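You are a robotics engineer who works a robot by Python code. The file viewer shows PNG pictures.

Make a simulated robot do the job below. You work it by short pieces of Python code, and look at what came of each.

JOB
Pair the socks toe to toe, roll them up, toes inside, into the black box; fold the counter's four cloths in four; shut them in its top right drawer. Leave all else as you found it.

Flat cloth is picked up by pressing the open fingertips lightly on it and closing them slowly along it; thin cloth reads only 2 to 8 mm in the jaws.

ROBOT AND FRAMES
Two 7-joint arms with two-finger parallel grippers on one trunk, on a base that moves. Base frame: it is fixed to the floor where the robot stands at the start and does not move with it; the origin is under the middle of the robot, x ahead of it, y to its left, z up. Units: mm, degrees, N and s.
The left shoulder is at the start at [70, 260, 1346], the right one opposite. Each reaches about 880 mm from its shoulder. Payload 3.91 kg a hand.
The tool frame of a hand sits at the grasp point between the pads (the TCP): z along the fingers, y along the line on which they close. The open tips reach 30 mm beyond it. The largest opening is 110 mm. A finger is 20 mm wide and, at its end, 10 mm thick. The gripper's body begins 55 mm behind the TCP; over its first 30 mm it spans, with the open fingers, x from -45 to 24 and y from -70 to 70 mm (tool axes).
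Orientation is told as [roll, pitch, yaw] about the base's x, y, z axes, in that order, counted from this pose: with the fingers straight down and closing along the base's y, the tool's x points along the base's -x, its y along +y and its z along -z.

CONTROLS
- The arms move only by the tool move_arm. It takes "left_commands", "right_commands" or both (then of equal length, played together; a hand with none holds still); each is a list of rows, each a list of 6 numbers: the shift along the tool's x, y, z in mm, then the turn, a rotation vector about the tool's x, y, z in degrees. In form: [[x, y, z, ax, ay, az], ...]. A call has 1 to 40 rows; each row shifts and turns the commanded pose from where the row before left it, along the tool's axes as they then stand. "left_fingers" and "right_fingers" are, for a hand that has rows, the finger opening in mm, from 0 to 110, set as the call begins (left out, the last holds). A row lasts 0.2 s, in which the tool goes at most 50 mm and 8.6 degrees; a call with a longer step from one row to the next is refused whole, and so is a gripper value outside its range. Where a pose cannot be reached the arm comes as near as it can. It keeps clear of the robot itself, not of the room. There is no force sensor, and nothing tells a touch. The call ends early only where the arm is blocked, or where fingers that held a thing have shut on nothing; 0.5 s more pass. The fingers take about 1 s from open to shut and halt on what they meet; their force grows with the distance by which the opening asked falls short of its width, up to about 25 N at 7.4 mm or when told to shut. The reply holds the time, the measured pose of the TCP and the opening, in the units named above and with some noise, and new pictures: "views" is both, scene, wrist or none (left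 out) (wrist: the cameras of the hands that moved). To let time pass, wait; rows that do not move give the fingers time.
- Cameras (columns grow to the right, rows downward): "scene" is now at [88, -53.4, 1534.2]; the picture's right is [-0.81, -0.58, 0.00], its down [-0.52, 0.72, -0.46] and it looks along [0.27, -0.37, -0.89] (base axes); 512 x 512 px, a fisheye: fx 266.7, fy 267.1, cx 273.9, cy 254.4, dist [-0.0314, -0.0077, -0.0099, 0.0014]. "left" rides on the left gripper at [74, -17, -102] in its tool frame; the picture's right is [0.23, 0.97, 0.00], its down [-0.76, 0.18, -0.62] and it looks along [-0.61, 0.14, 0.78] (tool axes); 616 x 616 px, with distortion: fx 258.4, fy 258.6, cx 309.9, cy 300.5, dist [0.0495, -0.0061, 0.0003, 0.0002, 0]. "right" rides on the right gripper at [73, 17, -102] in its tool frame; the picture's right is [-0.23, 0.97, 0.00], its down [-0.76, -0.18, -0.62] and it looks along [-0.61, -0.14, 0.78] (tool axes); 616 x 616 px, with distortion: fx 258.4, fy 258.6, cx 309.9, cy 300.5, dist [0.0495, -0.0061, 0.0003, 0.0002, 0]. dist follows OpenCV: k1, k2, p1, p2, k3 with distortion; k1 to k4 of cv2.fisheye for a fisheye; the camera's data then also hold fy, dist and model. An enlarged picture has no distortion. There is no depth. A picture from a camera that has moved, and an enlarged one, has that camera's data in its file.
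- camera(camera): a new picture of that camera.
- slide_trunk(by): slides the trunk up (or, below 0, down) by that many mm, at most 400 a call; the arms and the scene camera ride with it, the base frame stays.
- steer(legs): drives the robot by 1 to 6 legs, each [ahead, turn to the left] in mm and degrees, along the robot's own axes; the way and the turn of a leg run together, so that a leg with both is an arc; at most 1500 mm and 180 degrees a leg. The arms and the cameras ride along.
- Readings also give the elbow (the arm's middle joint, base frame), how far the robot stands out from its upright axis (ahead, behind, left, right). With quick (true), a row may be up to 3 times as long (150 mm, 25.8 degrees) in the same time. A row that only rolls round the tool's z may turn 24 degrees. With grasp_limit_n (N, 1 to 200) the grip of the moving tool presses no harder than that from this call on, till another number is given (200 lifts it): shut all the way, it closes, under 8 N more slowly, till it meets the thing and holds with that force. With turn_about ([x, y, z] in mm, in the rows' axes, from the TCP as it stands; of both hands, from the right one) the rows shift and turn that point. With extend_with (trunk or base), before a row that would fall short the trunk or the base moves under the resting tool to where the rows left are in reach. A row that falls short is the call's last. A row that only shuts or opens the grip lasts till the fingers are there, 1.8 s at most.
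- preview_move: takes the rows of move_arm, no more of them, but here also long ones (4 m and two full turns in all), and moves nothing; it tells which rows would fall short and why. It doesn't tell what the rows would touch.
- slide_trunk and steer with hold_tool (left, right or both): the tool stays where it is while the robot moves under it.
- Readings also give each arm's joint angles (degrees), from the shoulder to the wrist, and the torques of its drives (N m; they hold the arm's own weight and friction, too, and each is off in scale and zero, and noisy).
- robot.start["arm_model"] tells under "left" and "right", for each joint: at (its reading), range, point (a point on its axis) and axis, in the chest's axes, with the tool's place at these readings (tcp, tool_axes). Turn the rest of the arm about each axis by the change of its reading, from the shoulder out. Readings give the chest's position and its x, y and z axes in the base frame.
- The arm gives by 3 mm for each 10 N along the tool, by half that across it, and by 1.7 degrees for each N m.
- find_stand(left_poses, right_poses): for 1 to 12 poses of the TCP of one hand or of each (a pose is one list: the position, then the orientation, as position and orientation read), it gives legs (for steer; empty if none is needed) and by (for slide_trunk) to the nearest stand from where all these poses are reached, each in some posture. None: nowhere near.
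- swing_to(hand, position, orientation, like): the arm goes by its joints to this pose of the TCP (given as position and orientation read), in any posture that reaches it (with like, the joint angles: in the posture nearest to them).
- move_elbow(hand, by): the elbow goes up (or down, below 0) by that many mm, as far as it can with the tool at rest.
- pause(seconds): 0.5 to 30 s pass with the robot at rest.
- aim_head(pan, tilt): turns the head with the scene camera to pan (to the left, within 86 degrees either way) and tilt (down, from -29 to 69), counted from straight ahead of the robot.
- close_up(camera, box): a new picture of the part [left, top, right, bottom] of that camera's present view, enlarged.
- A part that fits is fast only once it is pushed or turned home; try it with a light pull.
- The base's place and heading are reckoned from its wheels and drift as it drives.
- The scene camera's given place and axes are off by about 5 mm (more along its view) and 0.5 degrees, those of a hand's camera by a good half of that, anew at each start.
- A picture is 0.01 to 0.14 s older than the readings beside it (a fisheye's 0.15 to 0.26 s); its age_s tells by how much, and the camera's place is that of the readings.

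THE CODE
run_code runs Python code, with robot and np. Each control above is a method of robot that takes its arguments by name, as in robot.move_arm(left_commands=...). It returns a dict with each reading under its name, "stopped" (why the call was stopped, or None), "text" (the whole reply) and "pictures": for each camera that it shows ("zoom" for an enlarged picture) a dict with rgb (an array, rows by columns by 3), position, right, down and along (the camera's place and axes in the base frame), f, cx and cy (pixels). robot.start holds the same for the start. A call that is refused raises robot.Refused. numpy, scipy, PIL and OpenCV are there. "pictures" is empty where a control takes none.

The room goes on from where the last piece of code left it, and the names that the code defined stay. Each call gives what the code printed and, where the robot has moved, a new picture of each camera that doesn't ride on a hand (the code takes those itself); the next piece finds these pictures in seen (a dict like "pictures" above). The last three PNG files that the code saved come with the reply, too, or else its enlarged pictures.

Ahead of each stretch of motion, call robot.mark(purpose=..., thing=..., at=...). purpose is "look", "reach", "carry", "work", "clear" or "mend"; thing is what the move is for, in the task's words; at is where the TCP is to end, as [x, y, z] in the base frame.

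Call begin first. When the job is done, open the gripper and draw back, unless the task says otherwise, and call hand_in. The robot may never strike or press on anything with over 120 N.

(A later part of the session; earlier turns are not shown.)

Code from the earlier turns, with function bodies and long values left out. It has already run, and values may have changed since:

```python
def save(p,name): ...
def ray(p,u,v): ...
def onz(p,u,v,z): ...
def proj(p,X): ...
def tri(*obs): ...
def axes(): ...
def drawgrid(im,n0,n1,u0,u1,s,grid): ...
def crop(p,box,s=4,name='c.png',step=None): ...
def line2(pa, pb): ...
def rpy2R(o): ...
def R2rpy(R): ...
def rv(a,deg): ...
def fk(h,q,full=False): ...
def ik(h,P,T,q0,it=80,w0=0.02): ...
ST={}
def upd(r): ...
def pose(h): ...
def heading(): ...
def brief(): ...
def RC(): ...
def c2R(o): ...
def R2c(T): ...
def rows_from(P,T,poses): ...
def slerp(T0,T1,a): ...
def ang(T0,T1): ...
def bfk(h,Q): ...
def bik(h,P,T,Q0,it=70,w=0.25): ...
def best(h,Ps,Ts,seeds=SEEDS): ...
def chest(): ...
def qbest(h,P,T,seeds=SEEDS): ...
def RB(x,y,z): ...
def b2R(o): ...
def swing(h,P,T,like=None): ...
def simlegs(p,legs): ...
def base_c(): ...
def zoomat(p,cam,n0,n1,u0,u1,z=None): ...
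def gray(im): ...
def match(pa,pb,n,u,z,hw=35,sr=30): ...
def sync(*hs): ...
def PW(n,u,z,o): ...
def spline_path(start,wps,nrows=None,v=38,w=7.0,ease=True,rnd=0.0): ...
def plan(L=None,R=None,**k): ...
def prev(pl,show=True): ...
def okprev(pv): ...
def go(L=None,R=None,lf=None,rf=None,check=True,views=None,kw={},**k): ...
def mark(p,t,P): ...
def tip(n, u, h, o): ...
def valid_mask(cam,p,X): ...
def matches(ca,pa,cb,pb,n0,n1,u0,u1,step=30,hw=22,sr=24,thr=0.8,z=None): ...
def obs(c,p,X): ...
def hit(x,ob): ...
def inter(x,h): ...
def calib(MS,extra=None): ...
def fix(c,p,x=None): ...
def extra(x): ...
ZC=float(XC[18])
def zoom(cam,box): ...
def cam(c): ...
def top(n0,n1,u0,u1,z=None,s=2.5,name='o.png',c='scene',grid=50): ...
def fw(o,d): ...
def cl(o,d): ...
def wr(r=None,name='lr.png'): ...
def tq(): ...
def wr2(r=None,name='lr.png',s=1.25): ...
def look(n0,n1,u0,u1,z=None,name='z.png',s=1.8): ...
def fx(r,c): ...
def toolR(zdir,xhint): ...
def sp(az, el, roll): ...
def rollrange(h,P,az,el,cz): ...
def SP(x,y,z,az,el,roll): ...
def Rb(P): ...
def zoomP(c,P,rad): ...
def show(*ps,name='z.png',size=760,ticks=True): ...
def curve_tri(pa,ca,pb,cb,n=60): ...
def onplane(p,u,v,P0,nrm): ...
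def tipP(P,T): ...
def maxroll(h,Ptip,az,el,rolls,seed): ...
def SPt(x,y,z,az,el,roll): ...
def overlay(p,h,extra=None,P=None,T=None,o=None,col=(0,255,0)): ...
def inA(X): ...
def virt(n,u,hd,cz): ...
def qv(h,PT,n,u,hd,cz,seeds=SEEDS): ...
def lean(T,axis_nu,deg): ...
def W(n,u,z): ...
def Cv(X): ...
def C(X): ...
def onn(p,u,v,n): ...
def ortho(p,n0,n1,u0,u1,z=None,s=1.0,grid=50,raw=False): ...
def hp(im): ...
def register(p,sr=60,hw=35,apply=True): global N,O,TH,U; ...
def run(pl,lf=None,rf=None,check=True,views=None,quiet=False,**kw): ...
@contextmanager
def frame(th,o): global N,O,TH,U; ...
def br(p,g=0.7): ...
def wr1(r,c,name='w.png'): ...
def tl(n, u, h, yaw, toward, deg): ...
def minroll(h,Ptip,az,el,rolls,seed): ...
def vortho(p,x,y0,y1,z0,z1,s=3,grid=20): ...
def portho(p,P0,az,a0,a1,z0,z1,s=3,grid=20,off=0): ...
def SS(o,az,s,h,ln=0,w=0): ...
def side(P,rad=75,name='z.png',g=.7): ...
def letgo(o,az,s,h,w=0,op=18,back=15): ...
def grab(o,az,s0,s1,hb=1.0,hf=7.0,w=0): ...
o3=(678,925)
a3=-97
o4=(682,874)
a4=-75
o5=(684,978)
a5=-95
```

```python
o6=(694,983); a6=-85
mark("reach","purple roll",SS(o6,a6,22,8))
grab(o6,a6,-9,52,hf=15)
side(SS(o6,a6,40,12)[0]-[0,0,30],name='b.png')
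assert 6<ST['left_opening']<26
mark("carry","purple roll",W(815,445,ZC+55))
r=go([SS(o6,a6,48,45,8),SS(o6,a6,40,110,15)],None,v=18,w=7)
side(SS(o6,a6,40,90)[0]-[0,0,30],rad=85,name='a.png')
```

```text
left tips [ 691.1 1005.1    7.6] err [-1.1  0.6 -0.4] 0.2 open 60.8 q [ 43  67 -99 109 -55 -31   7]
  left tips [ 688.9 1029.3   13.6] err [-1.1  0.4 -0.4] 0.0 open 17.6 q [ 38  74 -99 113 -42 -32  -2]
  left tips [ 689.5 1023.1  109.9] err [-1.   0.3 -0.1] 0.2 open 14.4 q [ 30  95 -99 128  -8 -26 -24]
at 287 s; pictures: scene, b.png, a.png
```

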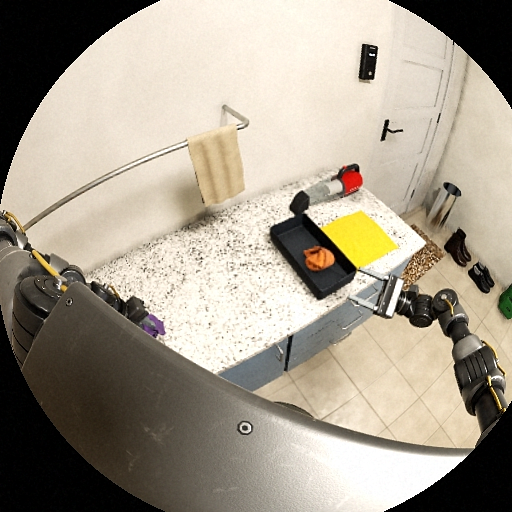

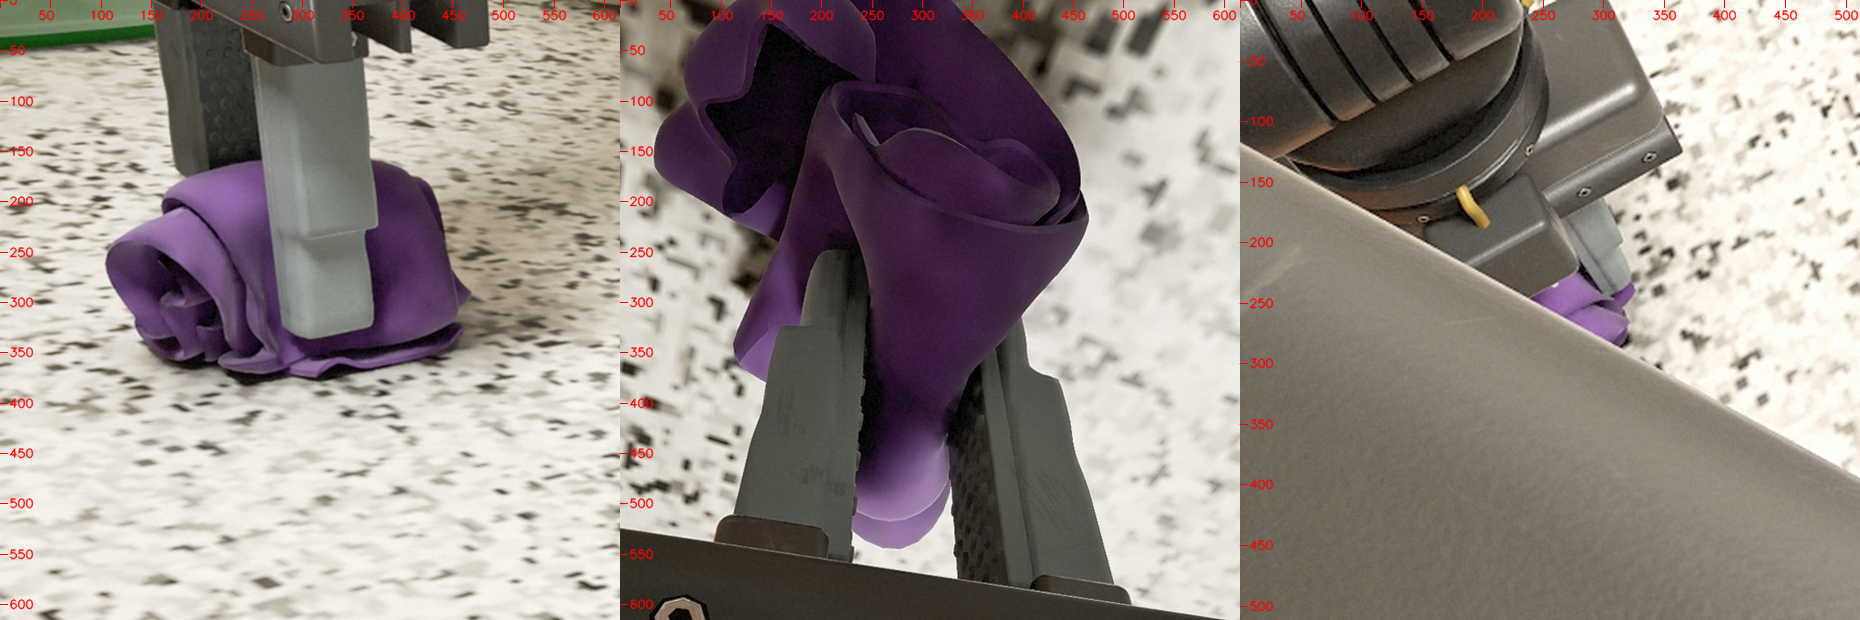

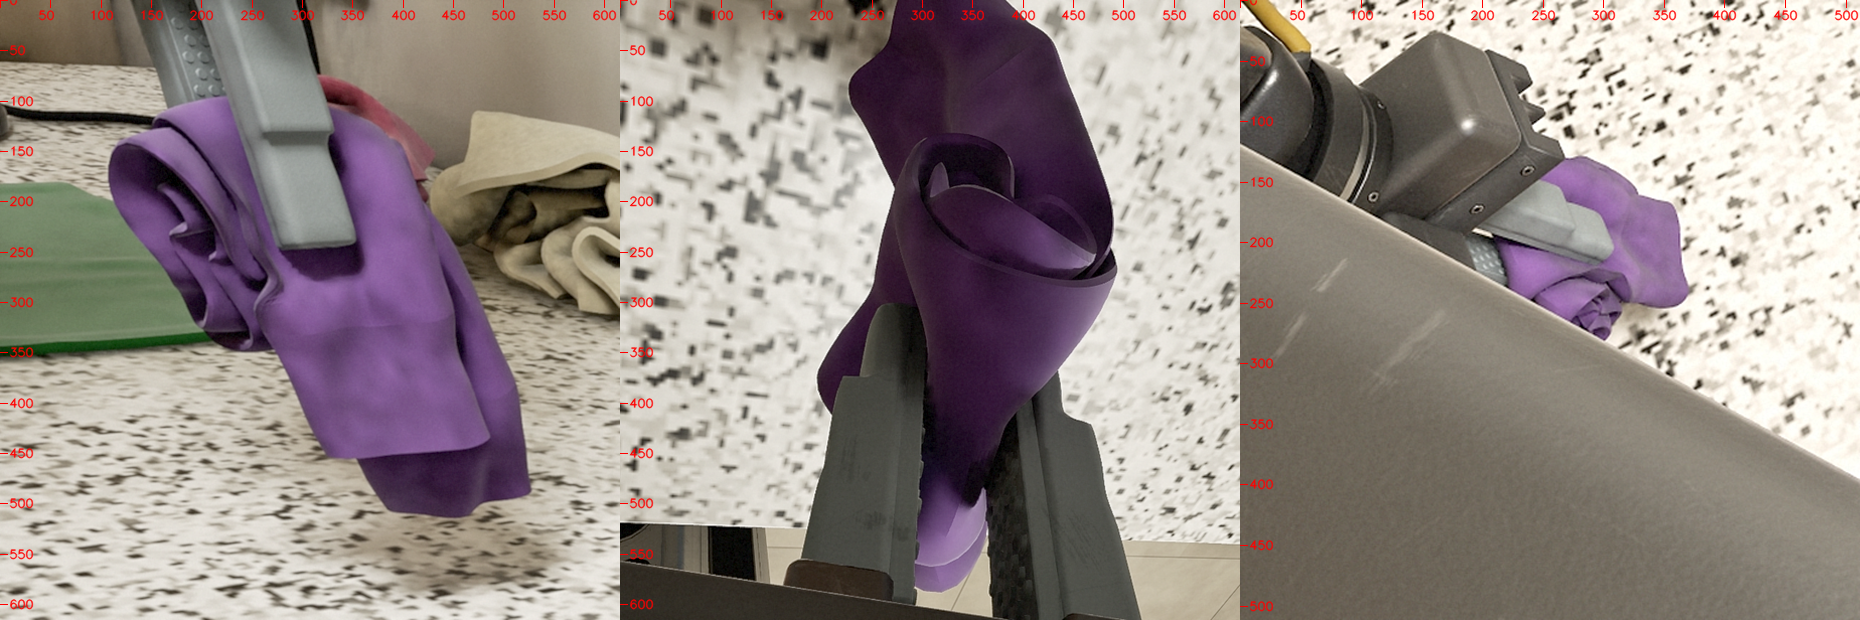

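```python
brief()
```

```text
t 286.0 stop None base [189.8 929. ] -56.1 chest z 1425.5 out [600.0, 280.0, 710.0, 410.0]
left nuz [ 688.8 1030.9  979.6] rpy [  15.2    0.1 -175.1] open 14.4 q [ 30.1  94.8 -99.4 127.9  -8.1 -25.8 -24.5] elb [ 752.4 1234.5 1424. ]
right nuz [ 464.1  468.6 1027.6] rpy [103.   67.3 -44. ] open 69.6 q [ 41.4  13.7 -47.8  43.6 -63.6  48.2 157.3] elb [  99.9  472.1 1159. ]
at 287 s; pictures: none, as the robot has not moved
```

```python
p=cam('scene'); save(p['rgb'],'s.png')
side(W(690,1023,ZC+90),110)
z=top(520,950,250,750,z=ZC+20,s=2)
```

```text
at 287 s; pictures: s.png, z.png, o.png
```

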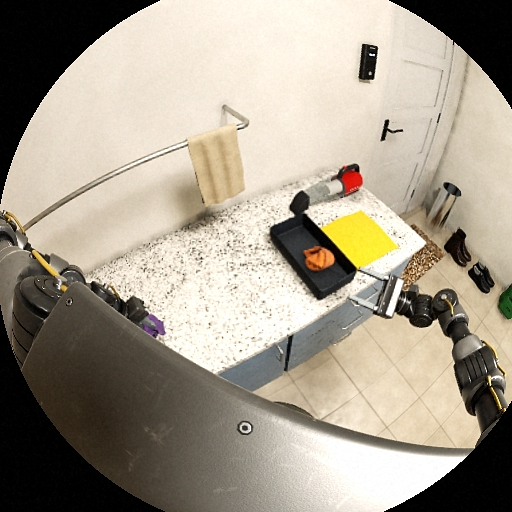

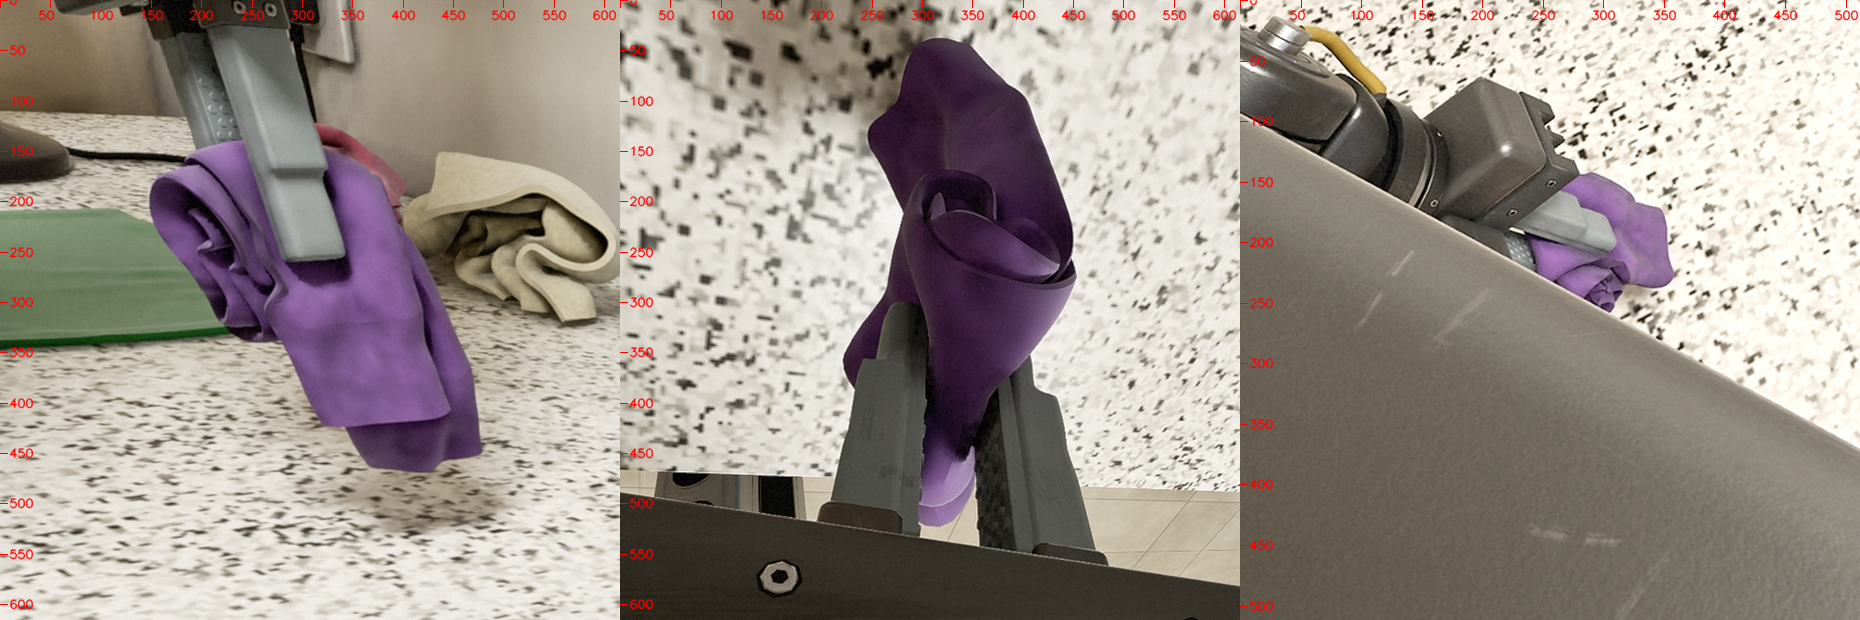

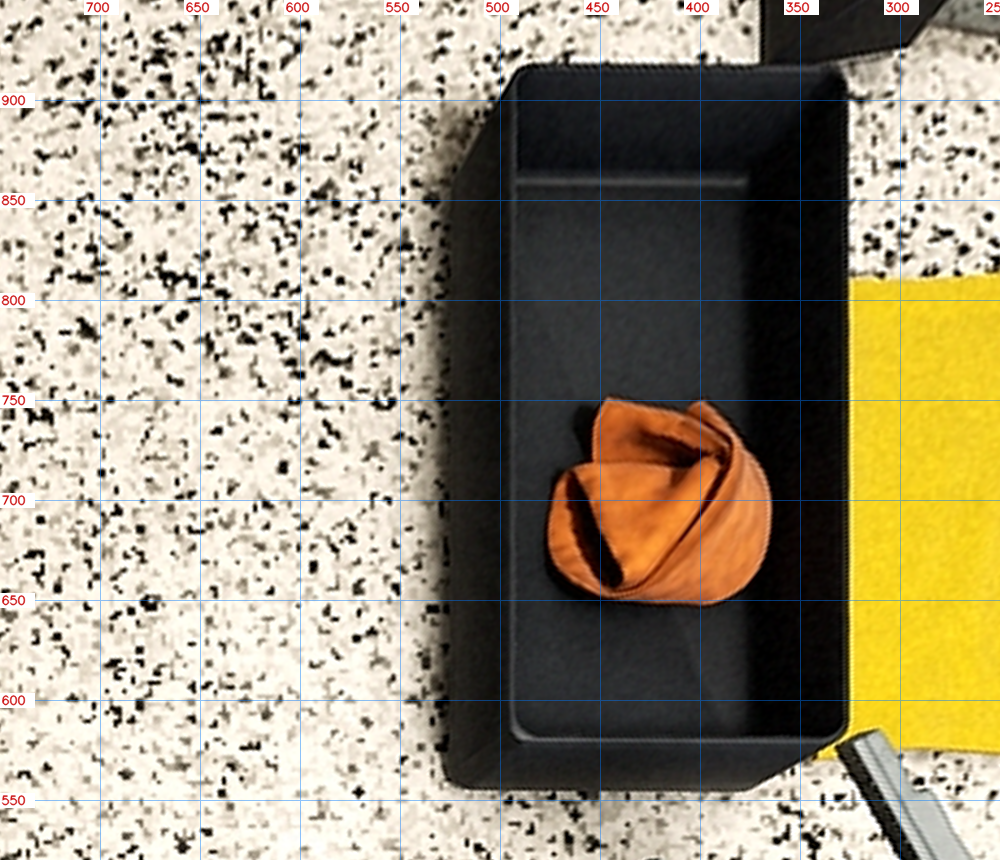

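```python
n0,u0=base_c()[:2]
poses=[tl(765,445,240,-90,0,10),tl(765,445,150,-90,0,10),tl(770,445,70,-90,0,10),tl(825,440,40,-90,0,25),tl(825,440,28,-90,0,35)]
for cz in (1426,1380,1336,1300):
    Q,mg=qv('left',poses,n0,u0,-56.1,cz); print(cz,np.round(mg,1)); print(np.round(Q))
pl=plan([tl(700,900,200,-160,-70,15),tl(735,650,250,-115,-30,15),tl(765,445,240,-90,0,15)],None,v=45,w=7)
print(len(pl['left'])); pv=prev(pl,False); print(pv['text'][:600])
```

```text
1426 [17.3 21.6 -1.  -1.  -1. ]
[[ 73.   1. -17.  19. -64. -82.  35.]
 [ 62.  -0. -18.  24. -36. -78.  11.]
 [ 56.  -4. -14.  19.   0. -70. -22.]
 [ 54.  -2. -33.  18.   0. -61. -11.]
 [ 58.  -8. -48.   2.  -0. -50.   1.]]
1380 [12.5 23.5 18.7 -1.  -1. ]
[[ 79.   0. -16.  14. -71. -82.  41.]
 [ 65.   0. -15.  27. -50. -84.  23.]
 [ 60.  -3. -15.  21.  -9. -75. -14.]
 [ 63.  -6. -31.   4.   0. -57. -13.]
 [ 60.  -7. -46.   5.   0. -55.  -2.]]
1336 [ 7.5 17.3 21.3 -1.   8.4]
[[ 84.  -0. -14.   9. -75. -84.  43.]
 [ 73.   1. -17.  19. -64. -82.  35.]
 [ 63.   0. -18.  23. -38. -79.  12.]
 [ 64.  -5. -29.  10.  -0. -65. -15.]
 [ 62.  -6. -44.  10.  -0. -62.  -4.]]
1300 [ 3.9 13.6 22.6 24.  24.6]
[[ 89.  -1. -11.   6. -75. -87.  43.]
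 [ 77.   0. -16.  16. -70. -82.  40.]
 [ 66.   1. -16.  25. -49. -82.  22.]
 [ 62.   1. -32.  26. -20. -76.   4.]
 [ 60.   2. -46.  30. -17. -75.  11.]]
17
every row is in reach
at 287 s; pictures: scene
```

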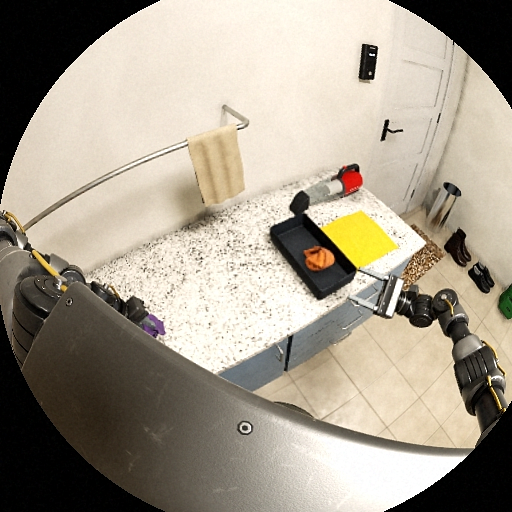

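```python
mark('carry','purple sock pair',tl(825,440,30,-90,0,32))
r=go([tl(700,900,200,-160,-70,15),tl(735,650,250,-115,-30,15),tl(775,445,245,-90,0,15)],None,v=45,w=7)
r=upd(robot.slide_trunk(by=-115)); sync(); brief()
P,T=pose('left'); side(P+45*T[:,2],110)
z=top(520,950,250,750,z=ZC+60,s=2)
```

```text
left tips [774.1 444.6 245.5] err [-0.9 -0.3  0.5] 0.1 open 14.0 q [  89   -9 -145   19  -66   35   96]
t 293.6 stop None base [189.8 929. ] -56.1 chest z 1310.5 out [770.0, 280.0, 320.0, 410.0]
left nuz [ 766.4  445.  1001.2] rpy [ 15.   -0.2 -90.1] open 14.0 q [  88.6   -9.  -145.4   18.5  -65.6   35.4   95.4] elb [ 584.4  668.4 1276. ]
right nuz [463.9 468.1 913.2] rpy [102.9  67.3 -44.1] open 69.6 q [ 41.4  14.  -48.2  44.1 -62.9  48.4 158.1] elb [  98.5  472.  1045. ]
at 296 s; pictures: scene, z.png, o.png
```

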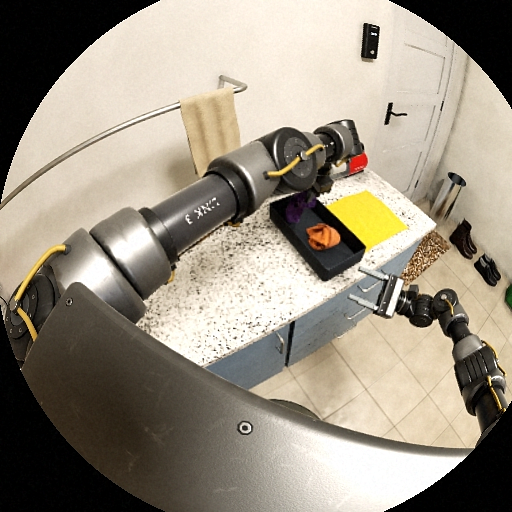

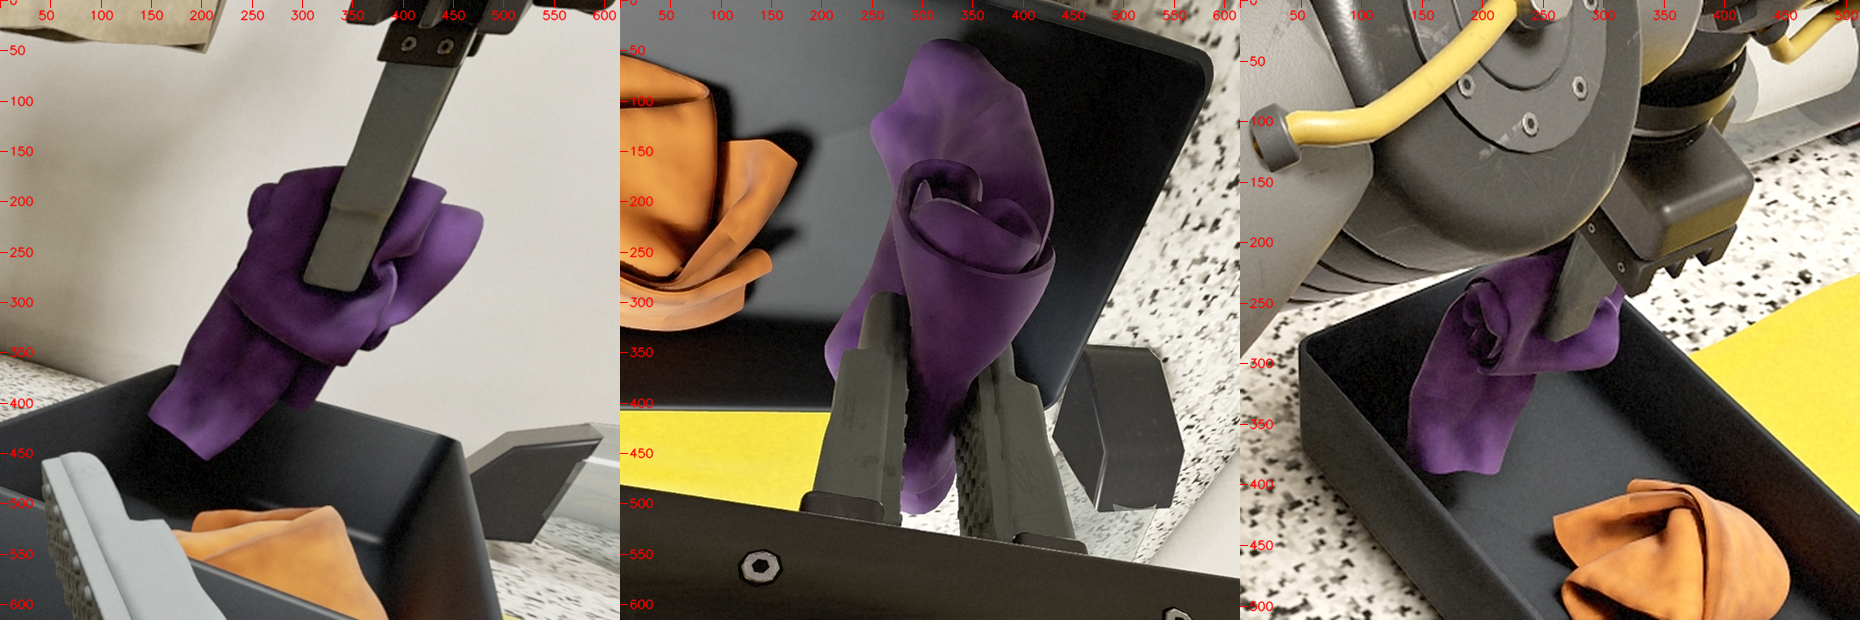

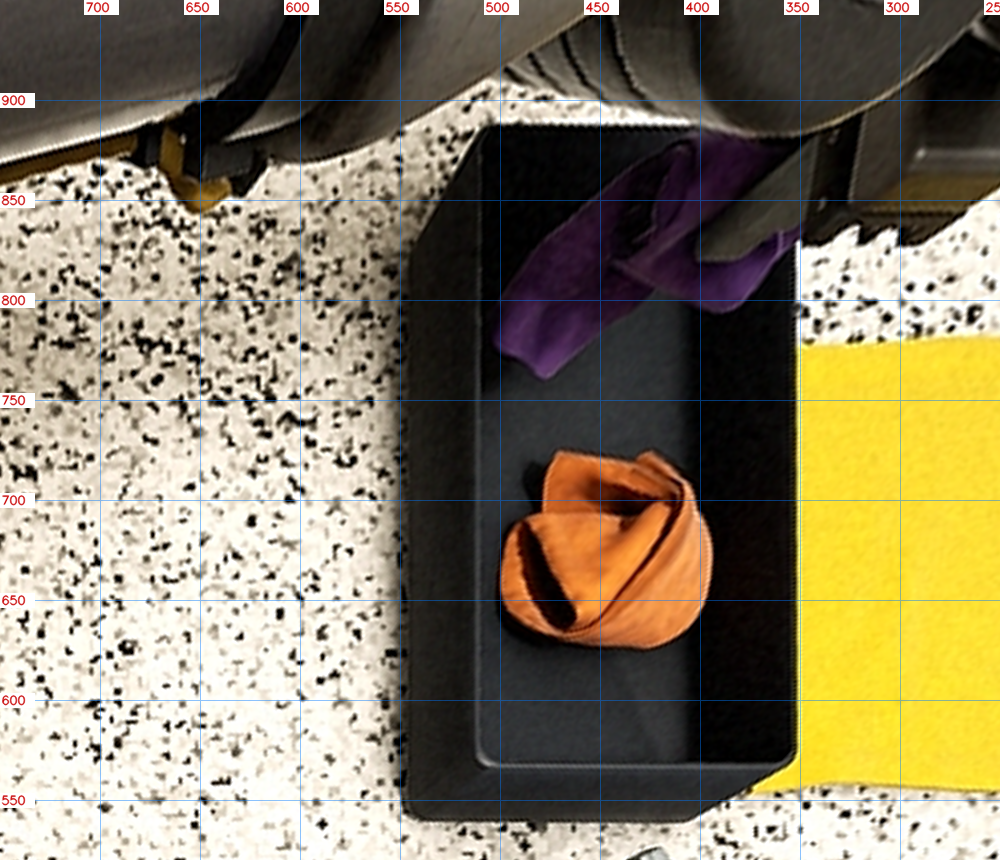

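```python
r=go([tl(768,436,95,-90,0,12),tl(772,436,68,-90,0,12),tl(800,436,48,-90,0,22),tl(830,438,31,-90,0,36)],None,v=18,w=6)
P,T=pose('left'); side(P+35*T[:,2],100,g=.55)
```

```text
Traceback (most recent call last):
  File "code109", line 1, in <module>
    r=go([tl(768,436,95,-90,0,12),tl(772,436,68,-90,0,12),tl(800,436,48,-90,0,22),tl(830,438,31,-90,0,36)],None,v=18,w=6)
  File "code18", line 44, in go
    def go(L=None,R=None,lf=None,rf=None,check=True,views=None,kw={},**k): return run(plan(L,R,**k),lf,rf,check,views,**kw)
                                                                                  ~~~^^^^^^^^^^^^^^^^^^^^^^^^^^^^^^^^^^^^^^
  File "code63", line 45, in run
    if not okprev(pv): raise RuntimeError(pv['text'])
                       ^^^^^^^^^^^^^^^^^^^^^^^^^^^^^^
RuntimeError: left hand would fall short: row 2, 3, 4, 6 (row 2: joint 3 at its end (1 is at the shoulder); short by 14.0 mm and 1.0 degrees; another posture of the arm reaches the last pose; with extend_with the robot looks for a place from which the rows are in reach)
at 296 s; pictures: scene
```

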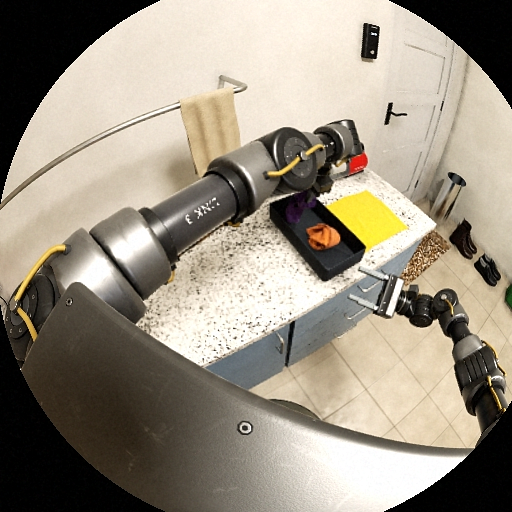

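```python
def tl2(n,u,h,yaw,ln,pit):
    # lean ln toward +n, pit toward -u
    T=lean(lean(c2R([0,0,yaw]),(np.sin(0),-np.cos(0)),ln),(np.sin(-np.pi/2),-np.cos(-np.pi/2)),pit); return tipP(W(n,u,ZC+h),T)
for pit in (0,5,10,15):
    wp=[tl2(768,436,95,-90,15,pit),tl2(772,436,68,-90,15,pit),tl2(800,436,48,-90,24,pit),tl2(830,438,31,-90,36,pit)]
    pl=plan(wp,None,v=18,w=6); pv=prev(pl,False); print(pit,Cv(wp[-1][1][:,2]),pv['text'][:200])
print(robot.start['arm_model']['left'].keys() if isinstance(robot.start['arm_model']['left'],dict) else '')
print([j['range'] for j in robot.start['arm_model']['left']['joints']] if 'joints' in robot.start['arm_model']['left'] else robot.start['arm_model']['left'])
```

```text
0 [ 0.6 -0.  -0.8] left hand would fall short: row 2, 3, 4, 5, 6, 8 (row 2: joint 3 at its end (1 is at the shoulder); short by 13.0 mm and 0.0 degrees; another posture of the arm reaches the last pose; with extend_with
5 [ 0.6 -0.1 -0.8] left hand would fall short: row 7, 8, 9 (row 7: joint 3 at its end (1 is at the shoulder); short by 15.0 mm and 5.0 degrees; another posture of the arm reaches the last pose; with extend_with the robo
10 [ 0.6 -0.1 -0.8] every row is in reach
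15 [ 0.6 -0.2 -0.8] every row is in reach
dict_keys(['at', 'range', 'point', 'axis', 'slides', 'tcp', 'tool_axes'])
{'at': [23.61, -6.13, -66.64, 90.91, 51.56, -114.88, 16.51], 'range': [[-66.0, 170.0], [-23.0, 147.0], [-147.0, 147.0], [2.0, 144.0], [-84.0, 84.0], [-115.0, 115.0], [-172.0, 172.0]], 'point': [[69.9, 188.1, 0.0], [69.9, 260.4, 0.0], [115.1, 248.3, -103.4], [230.6, 191.6, -337.0], [316.9, -23.5, -304.0], [384.3, -43.5, -271.3], [384.3, -43.6, -326.3]], 'axis': [[0.0, -1.0, 0.0002], [0.9163, 0.0001, 0.4006], [-0.3983, 0.1069, 0.911], [-0.8581, -0.3944, -0.3288], [-0.4034, 0.1215, 0.9069], [-0.2846, -0.9586, 0.0018], [0.0, 0.0019, 1.0]], 'slides': [False, False, False, False, False, False, False], 'tcp': [384.3, -43.8, -461.3], 'tool_axes': [[-1.0, 0.0005, 0.0], [0.0005, 1.0, -0.0019], [0.0, -0.0019, -1.0]]}
at 296 s; pictures: scene
```

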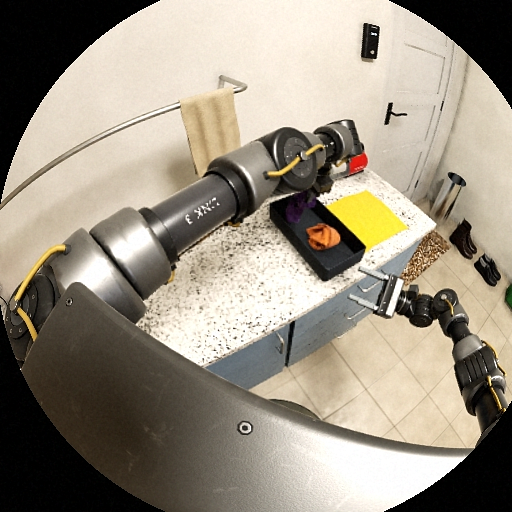

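```python
pit=11
r=go([tl2(768,438,95,-90,15,pit),tl2(772,438,70,-90,15,pit),tl2(800,438,49,-90,24,pit),tl2(830,438,31,-90,36,pit)],None,v=18,w=6)
P,T=pose('left'); side(P+35*T[:,2],100,g=.55)
```

```text
left tips [830.2 439.   30.6] err [ 0.2  1.  -0.4] 0.2 open 14.0 q [  76   -4 -124   20  -54  -12   95]
at 298 s; pictures: scene, z.png
```

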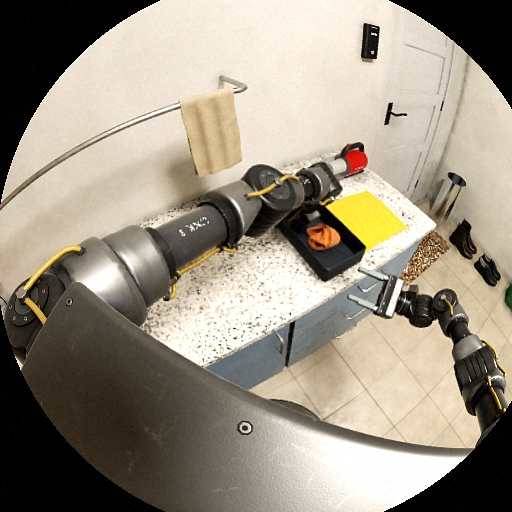

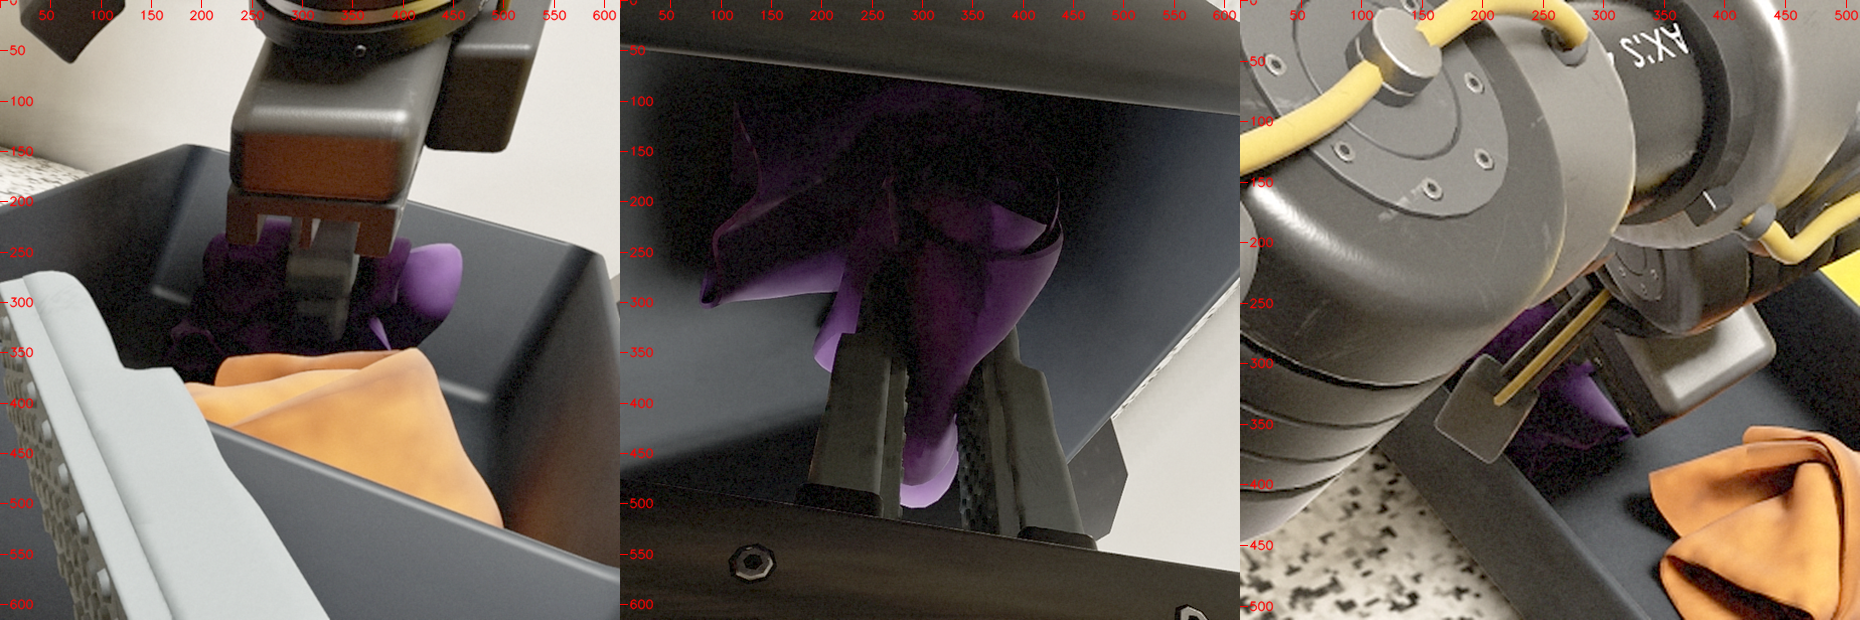

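```python
mark('clear','purple sock pair',tl2(750,455,150,-90,20,pit))
r=go(tl2(826,438,31,-90,36,pit),None,lf=34,nrows=3)
r=go([tl2(803,443,55,-90,36,pit),tl2(778,450,90,-90,32,pit),tl2(755,455,140,-90,20,pit)],None,v=22,w=6)
side(W(800,440,ZC+25),110,g=.55)
```

```text
left tips [826.4 438.4  30.1] err [ 0.4  0.4 -0.9] 0.3 open 34.4 q [  76   -4 -124   22  -54  -13   96]
  left tips [755.5 455.3 139.5] err [ 0.4  0.3 -0.5] 0.3 open 34.4 q [  92   11 -109   60  -70  -11  108]
at 301 s; pictures: scene, z.png
```

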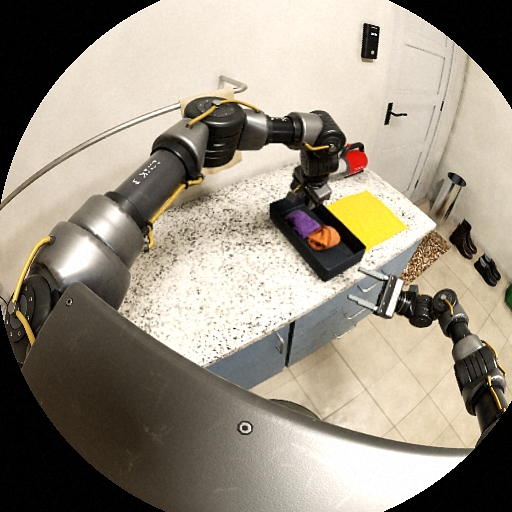

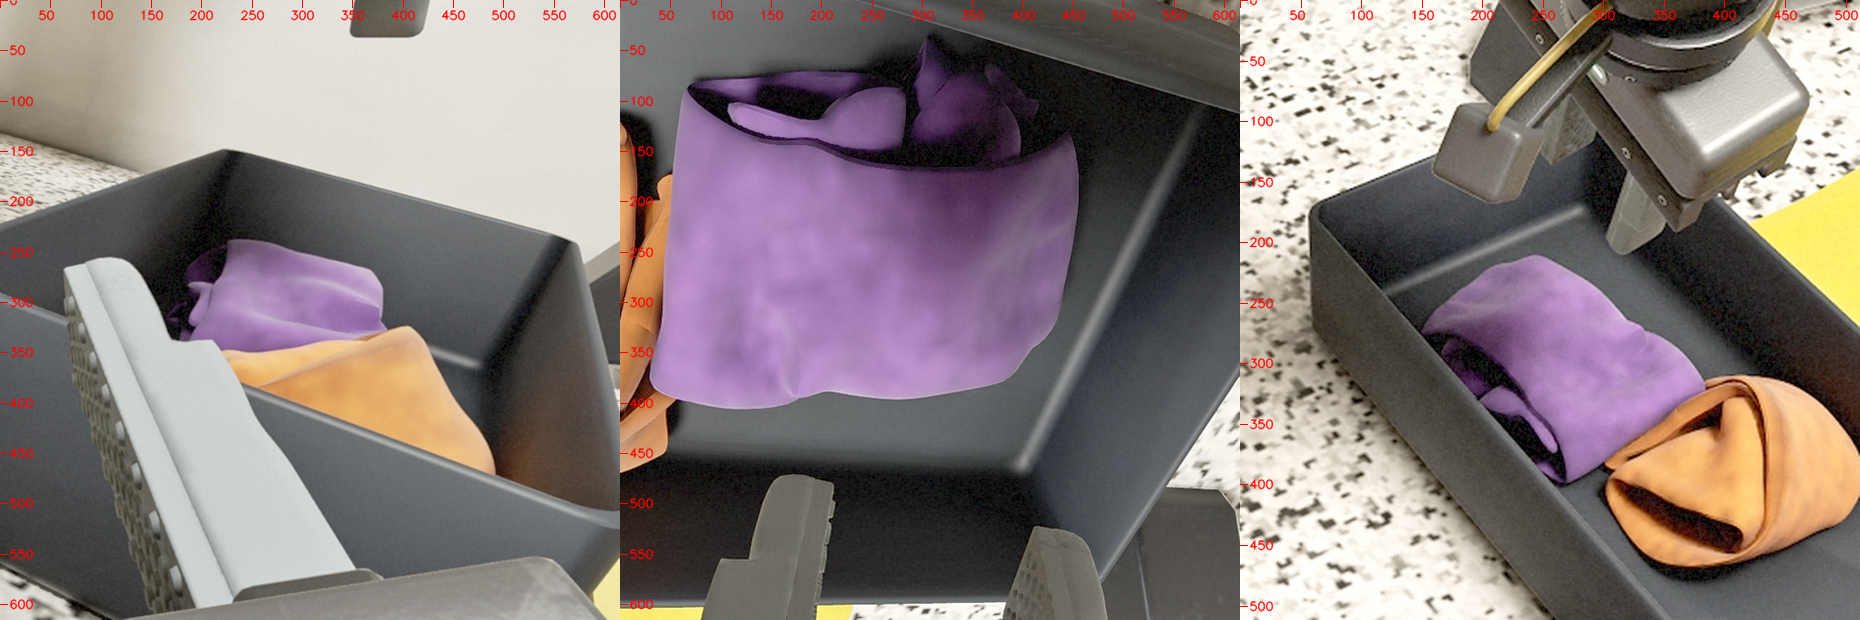

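```python
z=top(600,900,340,540,z=ZC+25,s=3.2,name='o.png')
a=zoomP('left',W(795,480,ZC+20),75); b=zoomP('scene',W(795,470,ZC+20),70); c=zoomP('right',W(790,450,ZC+35),65)
show(br(a,.45),br(b,.45),br(c,.45),size=650)
print(C(a['position'])-[0,0,ZC])
```

```text
[692.3 554.4 237.7]
at 301 s; pictures: o.png, z.png
```

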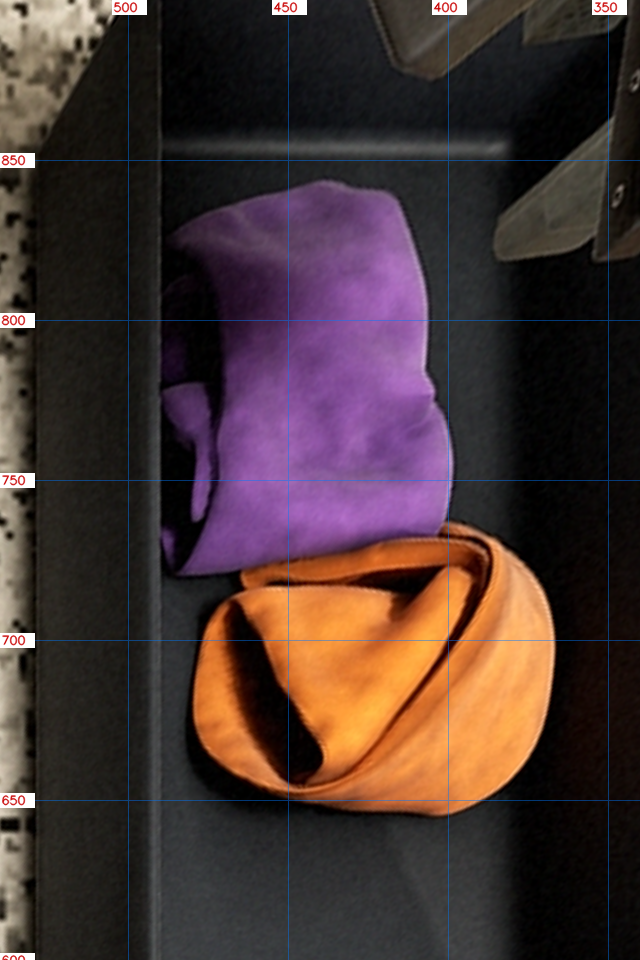

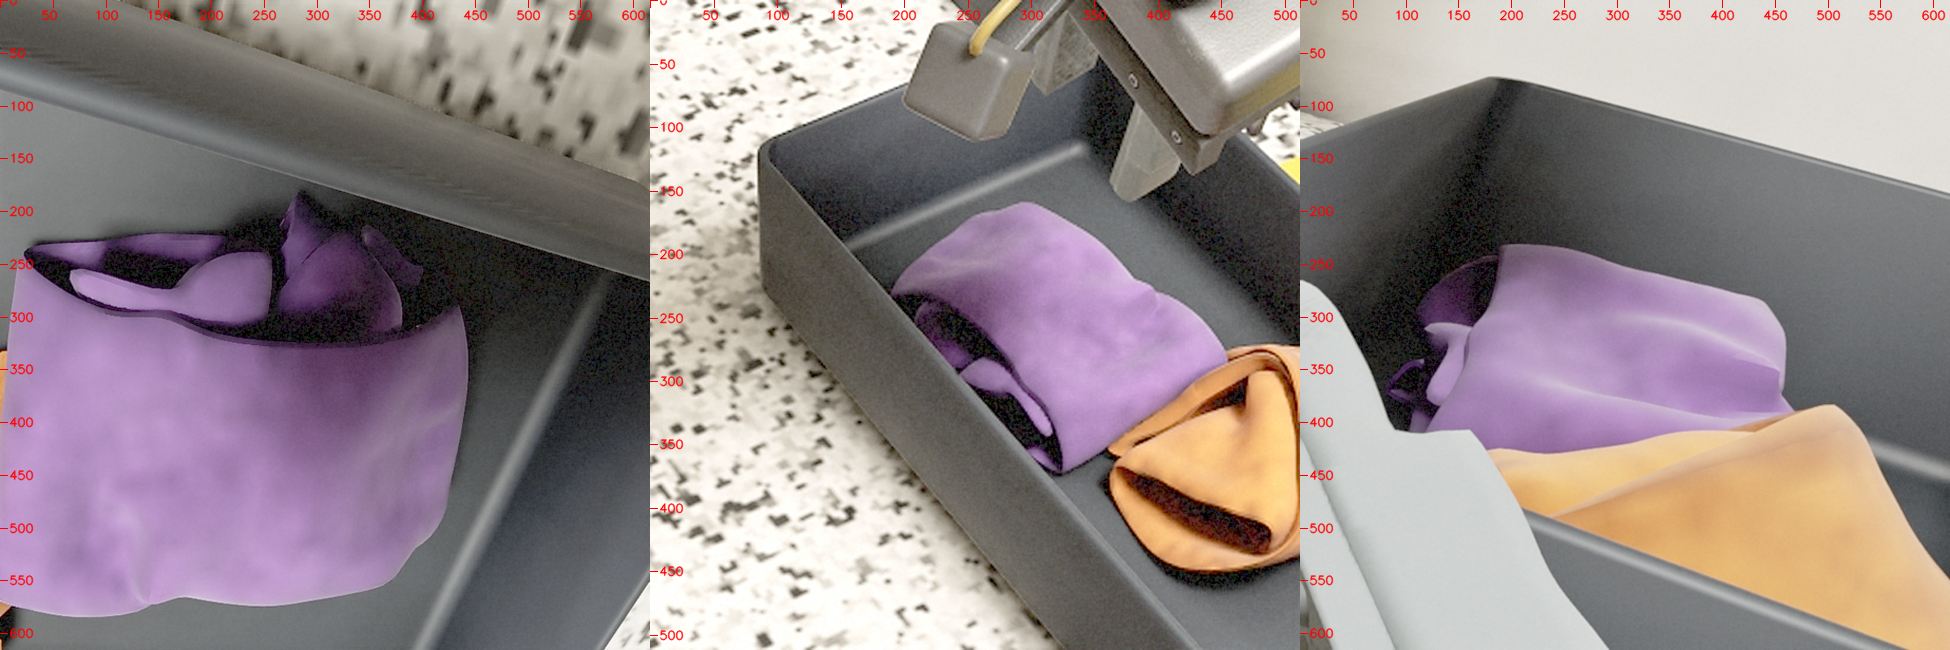

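```python
a=zoomP('left',W(810,485,ZC+15),42); b=zoomP('left',W(760,485,ZC+15),42)
ims=[]
def avg(c,P,rad,k=5):
    ps=[zoomP(c,P,rad) for i in range(k)]; q=dict(ps[0]); q['rgb']=np.mean([p['rgb'].astype(float) for p in ps],0).clip(0,255).astype(np.uint8); return q
a=avg('left',W(790,485,ZC+15),62); b=avg('scene',W(790,475,ZC+20),55,3)
show(br(a,.4),br(b,.45),size=950)
```

```text
at 301 s; pictures: z.png
```

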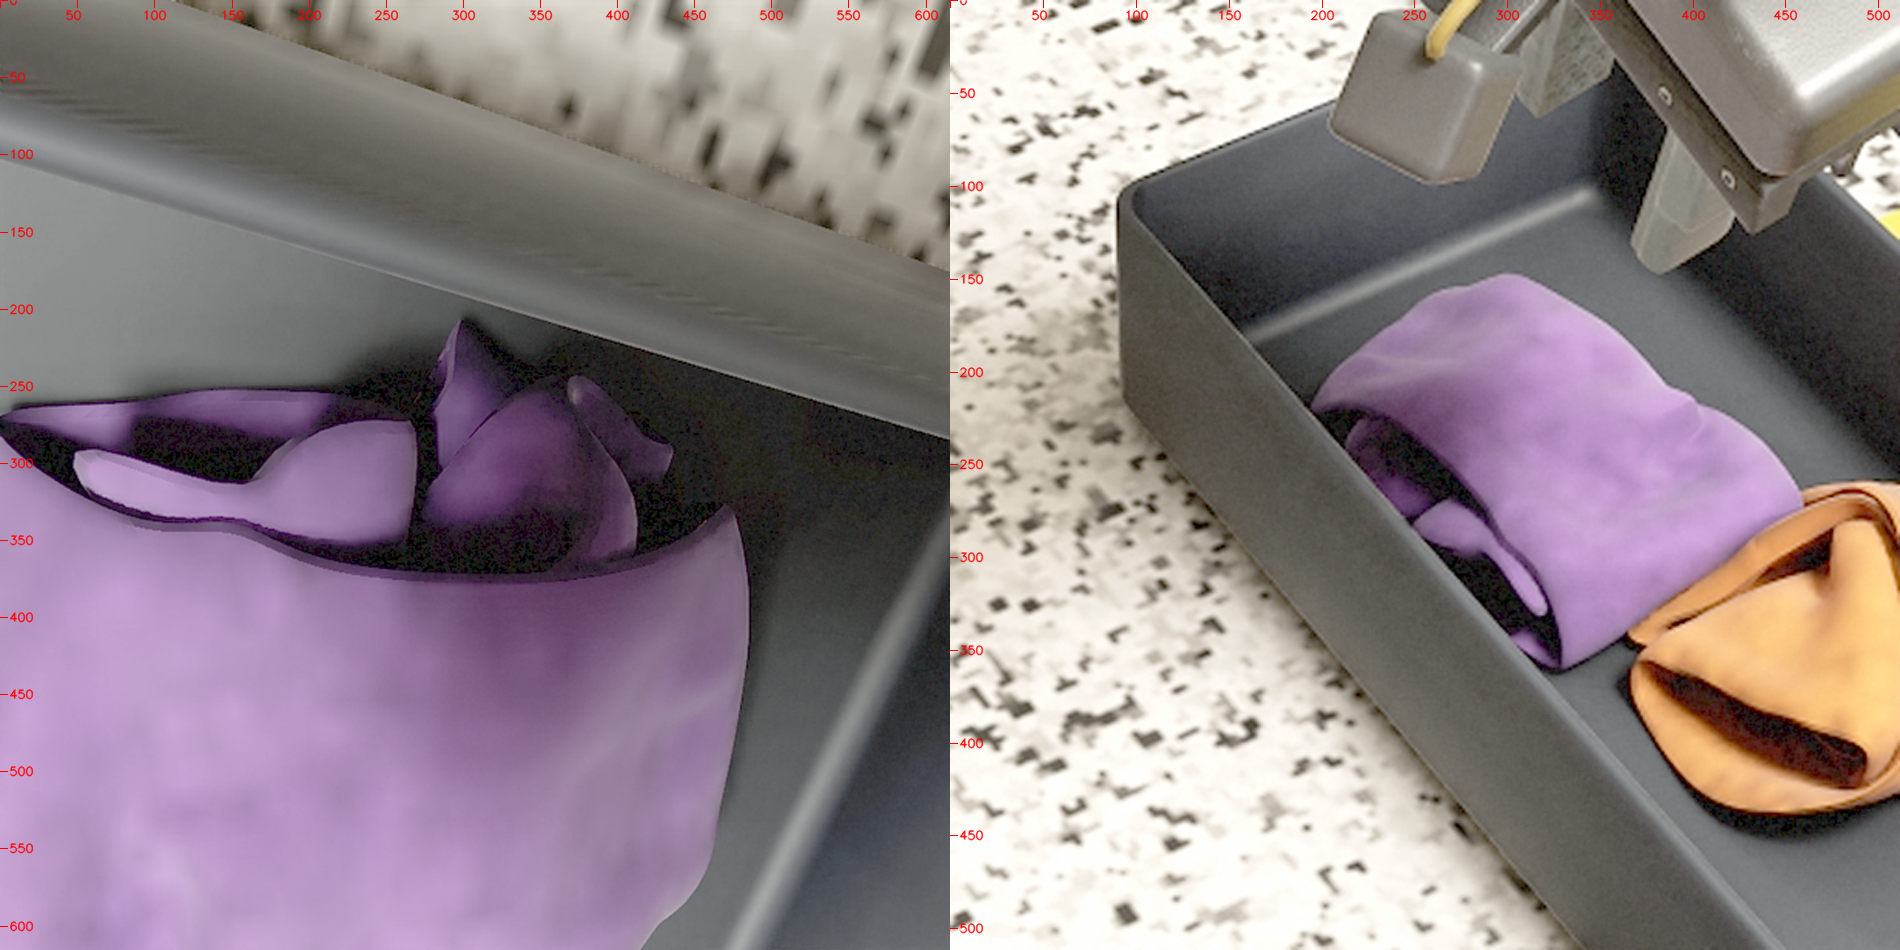

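```python
for cand in [tl2(820,452,85,-90,10,14),tl2(820,455,80,-90,5,18),tl2(825,455,80,-90,0,22),tl2(825,455,85,-105,0,22)]:
    pl=plan([cand],None,v=25); pv=prev(pl,False); P,T=cand; print(C(P+T@np.array([74,-17,-102]))-[0,0,ZC],pv['text'][:120])
```

```text
[780.3 554.5 190.4] every row is in reach
[791.6 565.6 180.8] every row is in reach
[808.  573.1 174.7] every row is in reach
[827.7 574.8 179. ] every row is in reach
at 301 s; pictures: scene
```

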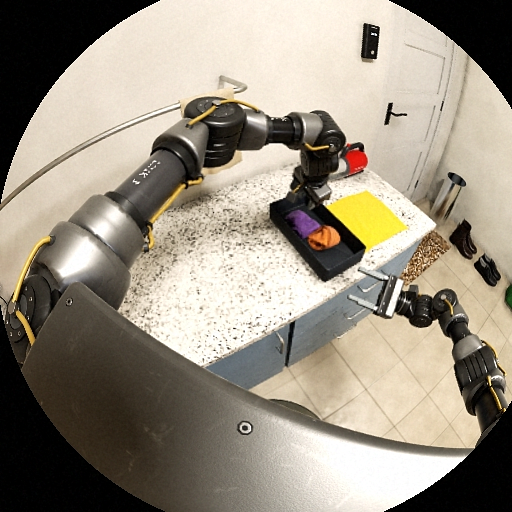

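```python
t=tl2(822,438,80,-98,0,18); mark('mend','purple sock pair',t)
r=go(t,None,lf=70,v=28)
a=avg('left',W(785,475,ZC+15),75); b=avg('left',W(825,475,ZC+15),42)
show(br(a,.45),br(b,.4),size=950); print(C(a['position'])-[0,0,ZC], C(ST['left_elbow']))
```

```text
left tips [822.1 438.5  79.4] err [ 0.   0.5 -0.6] 0.2 open 70.4 q [  83    7 -121   20  -51   30   77]
[813.6 555.3 178.6] [ 667.5  719.9 1249. ]
at 303 s; pictures: scene, z.png
```

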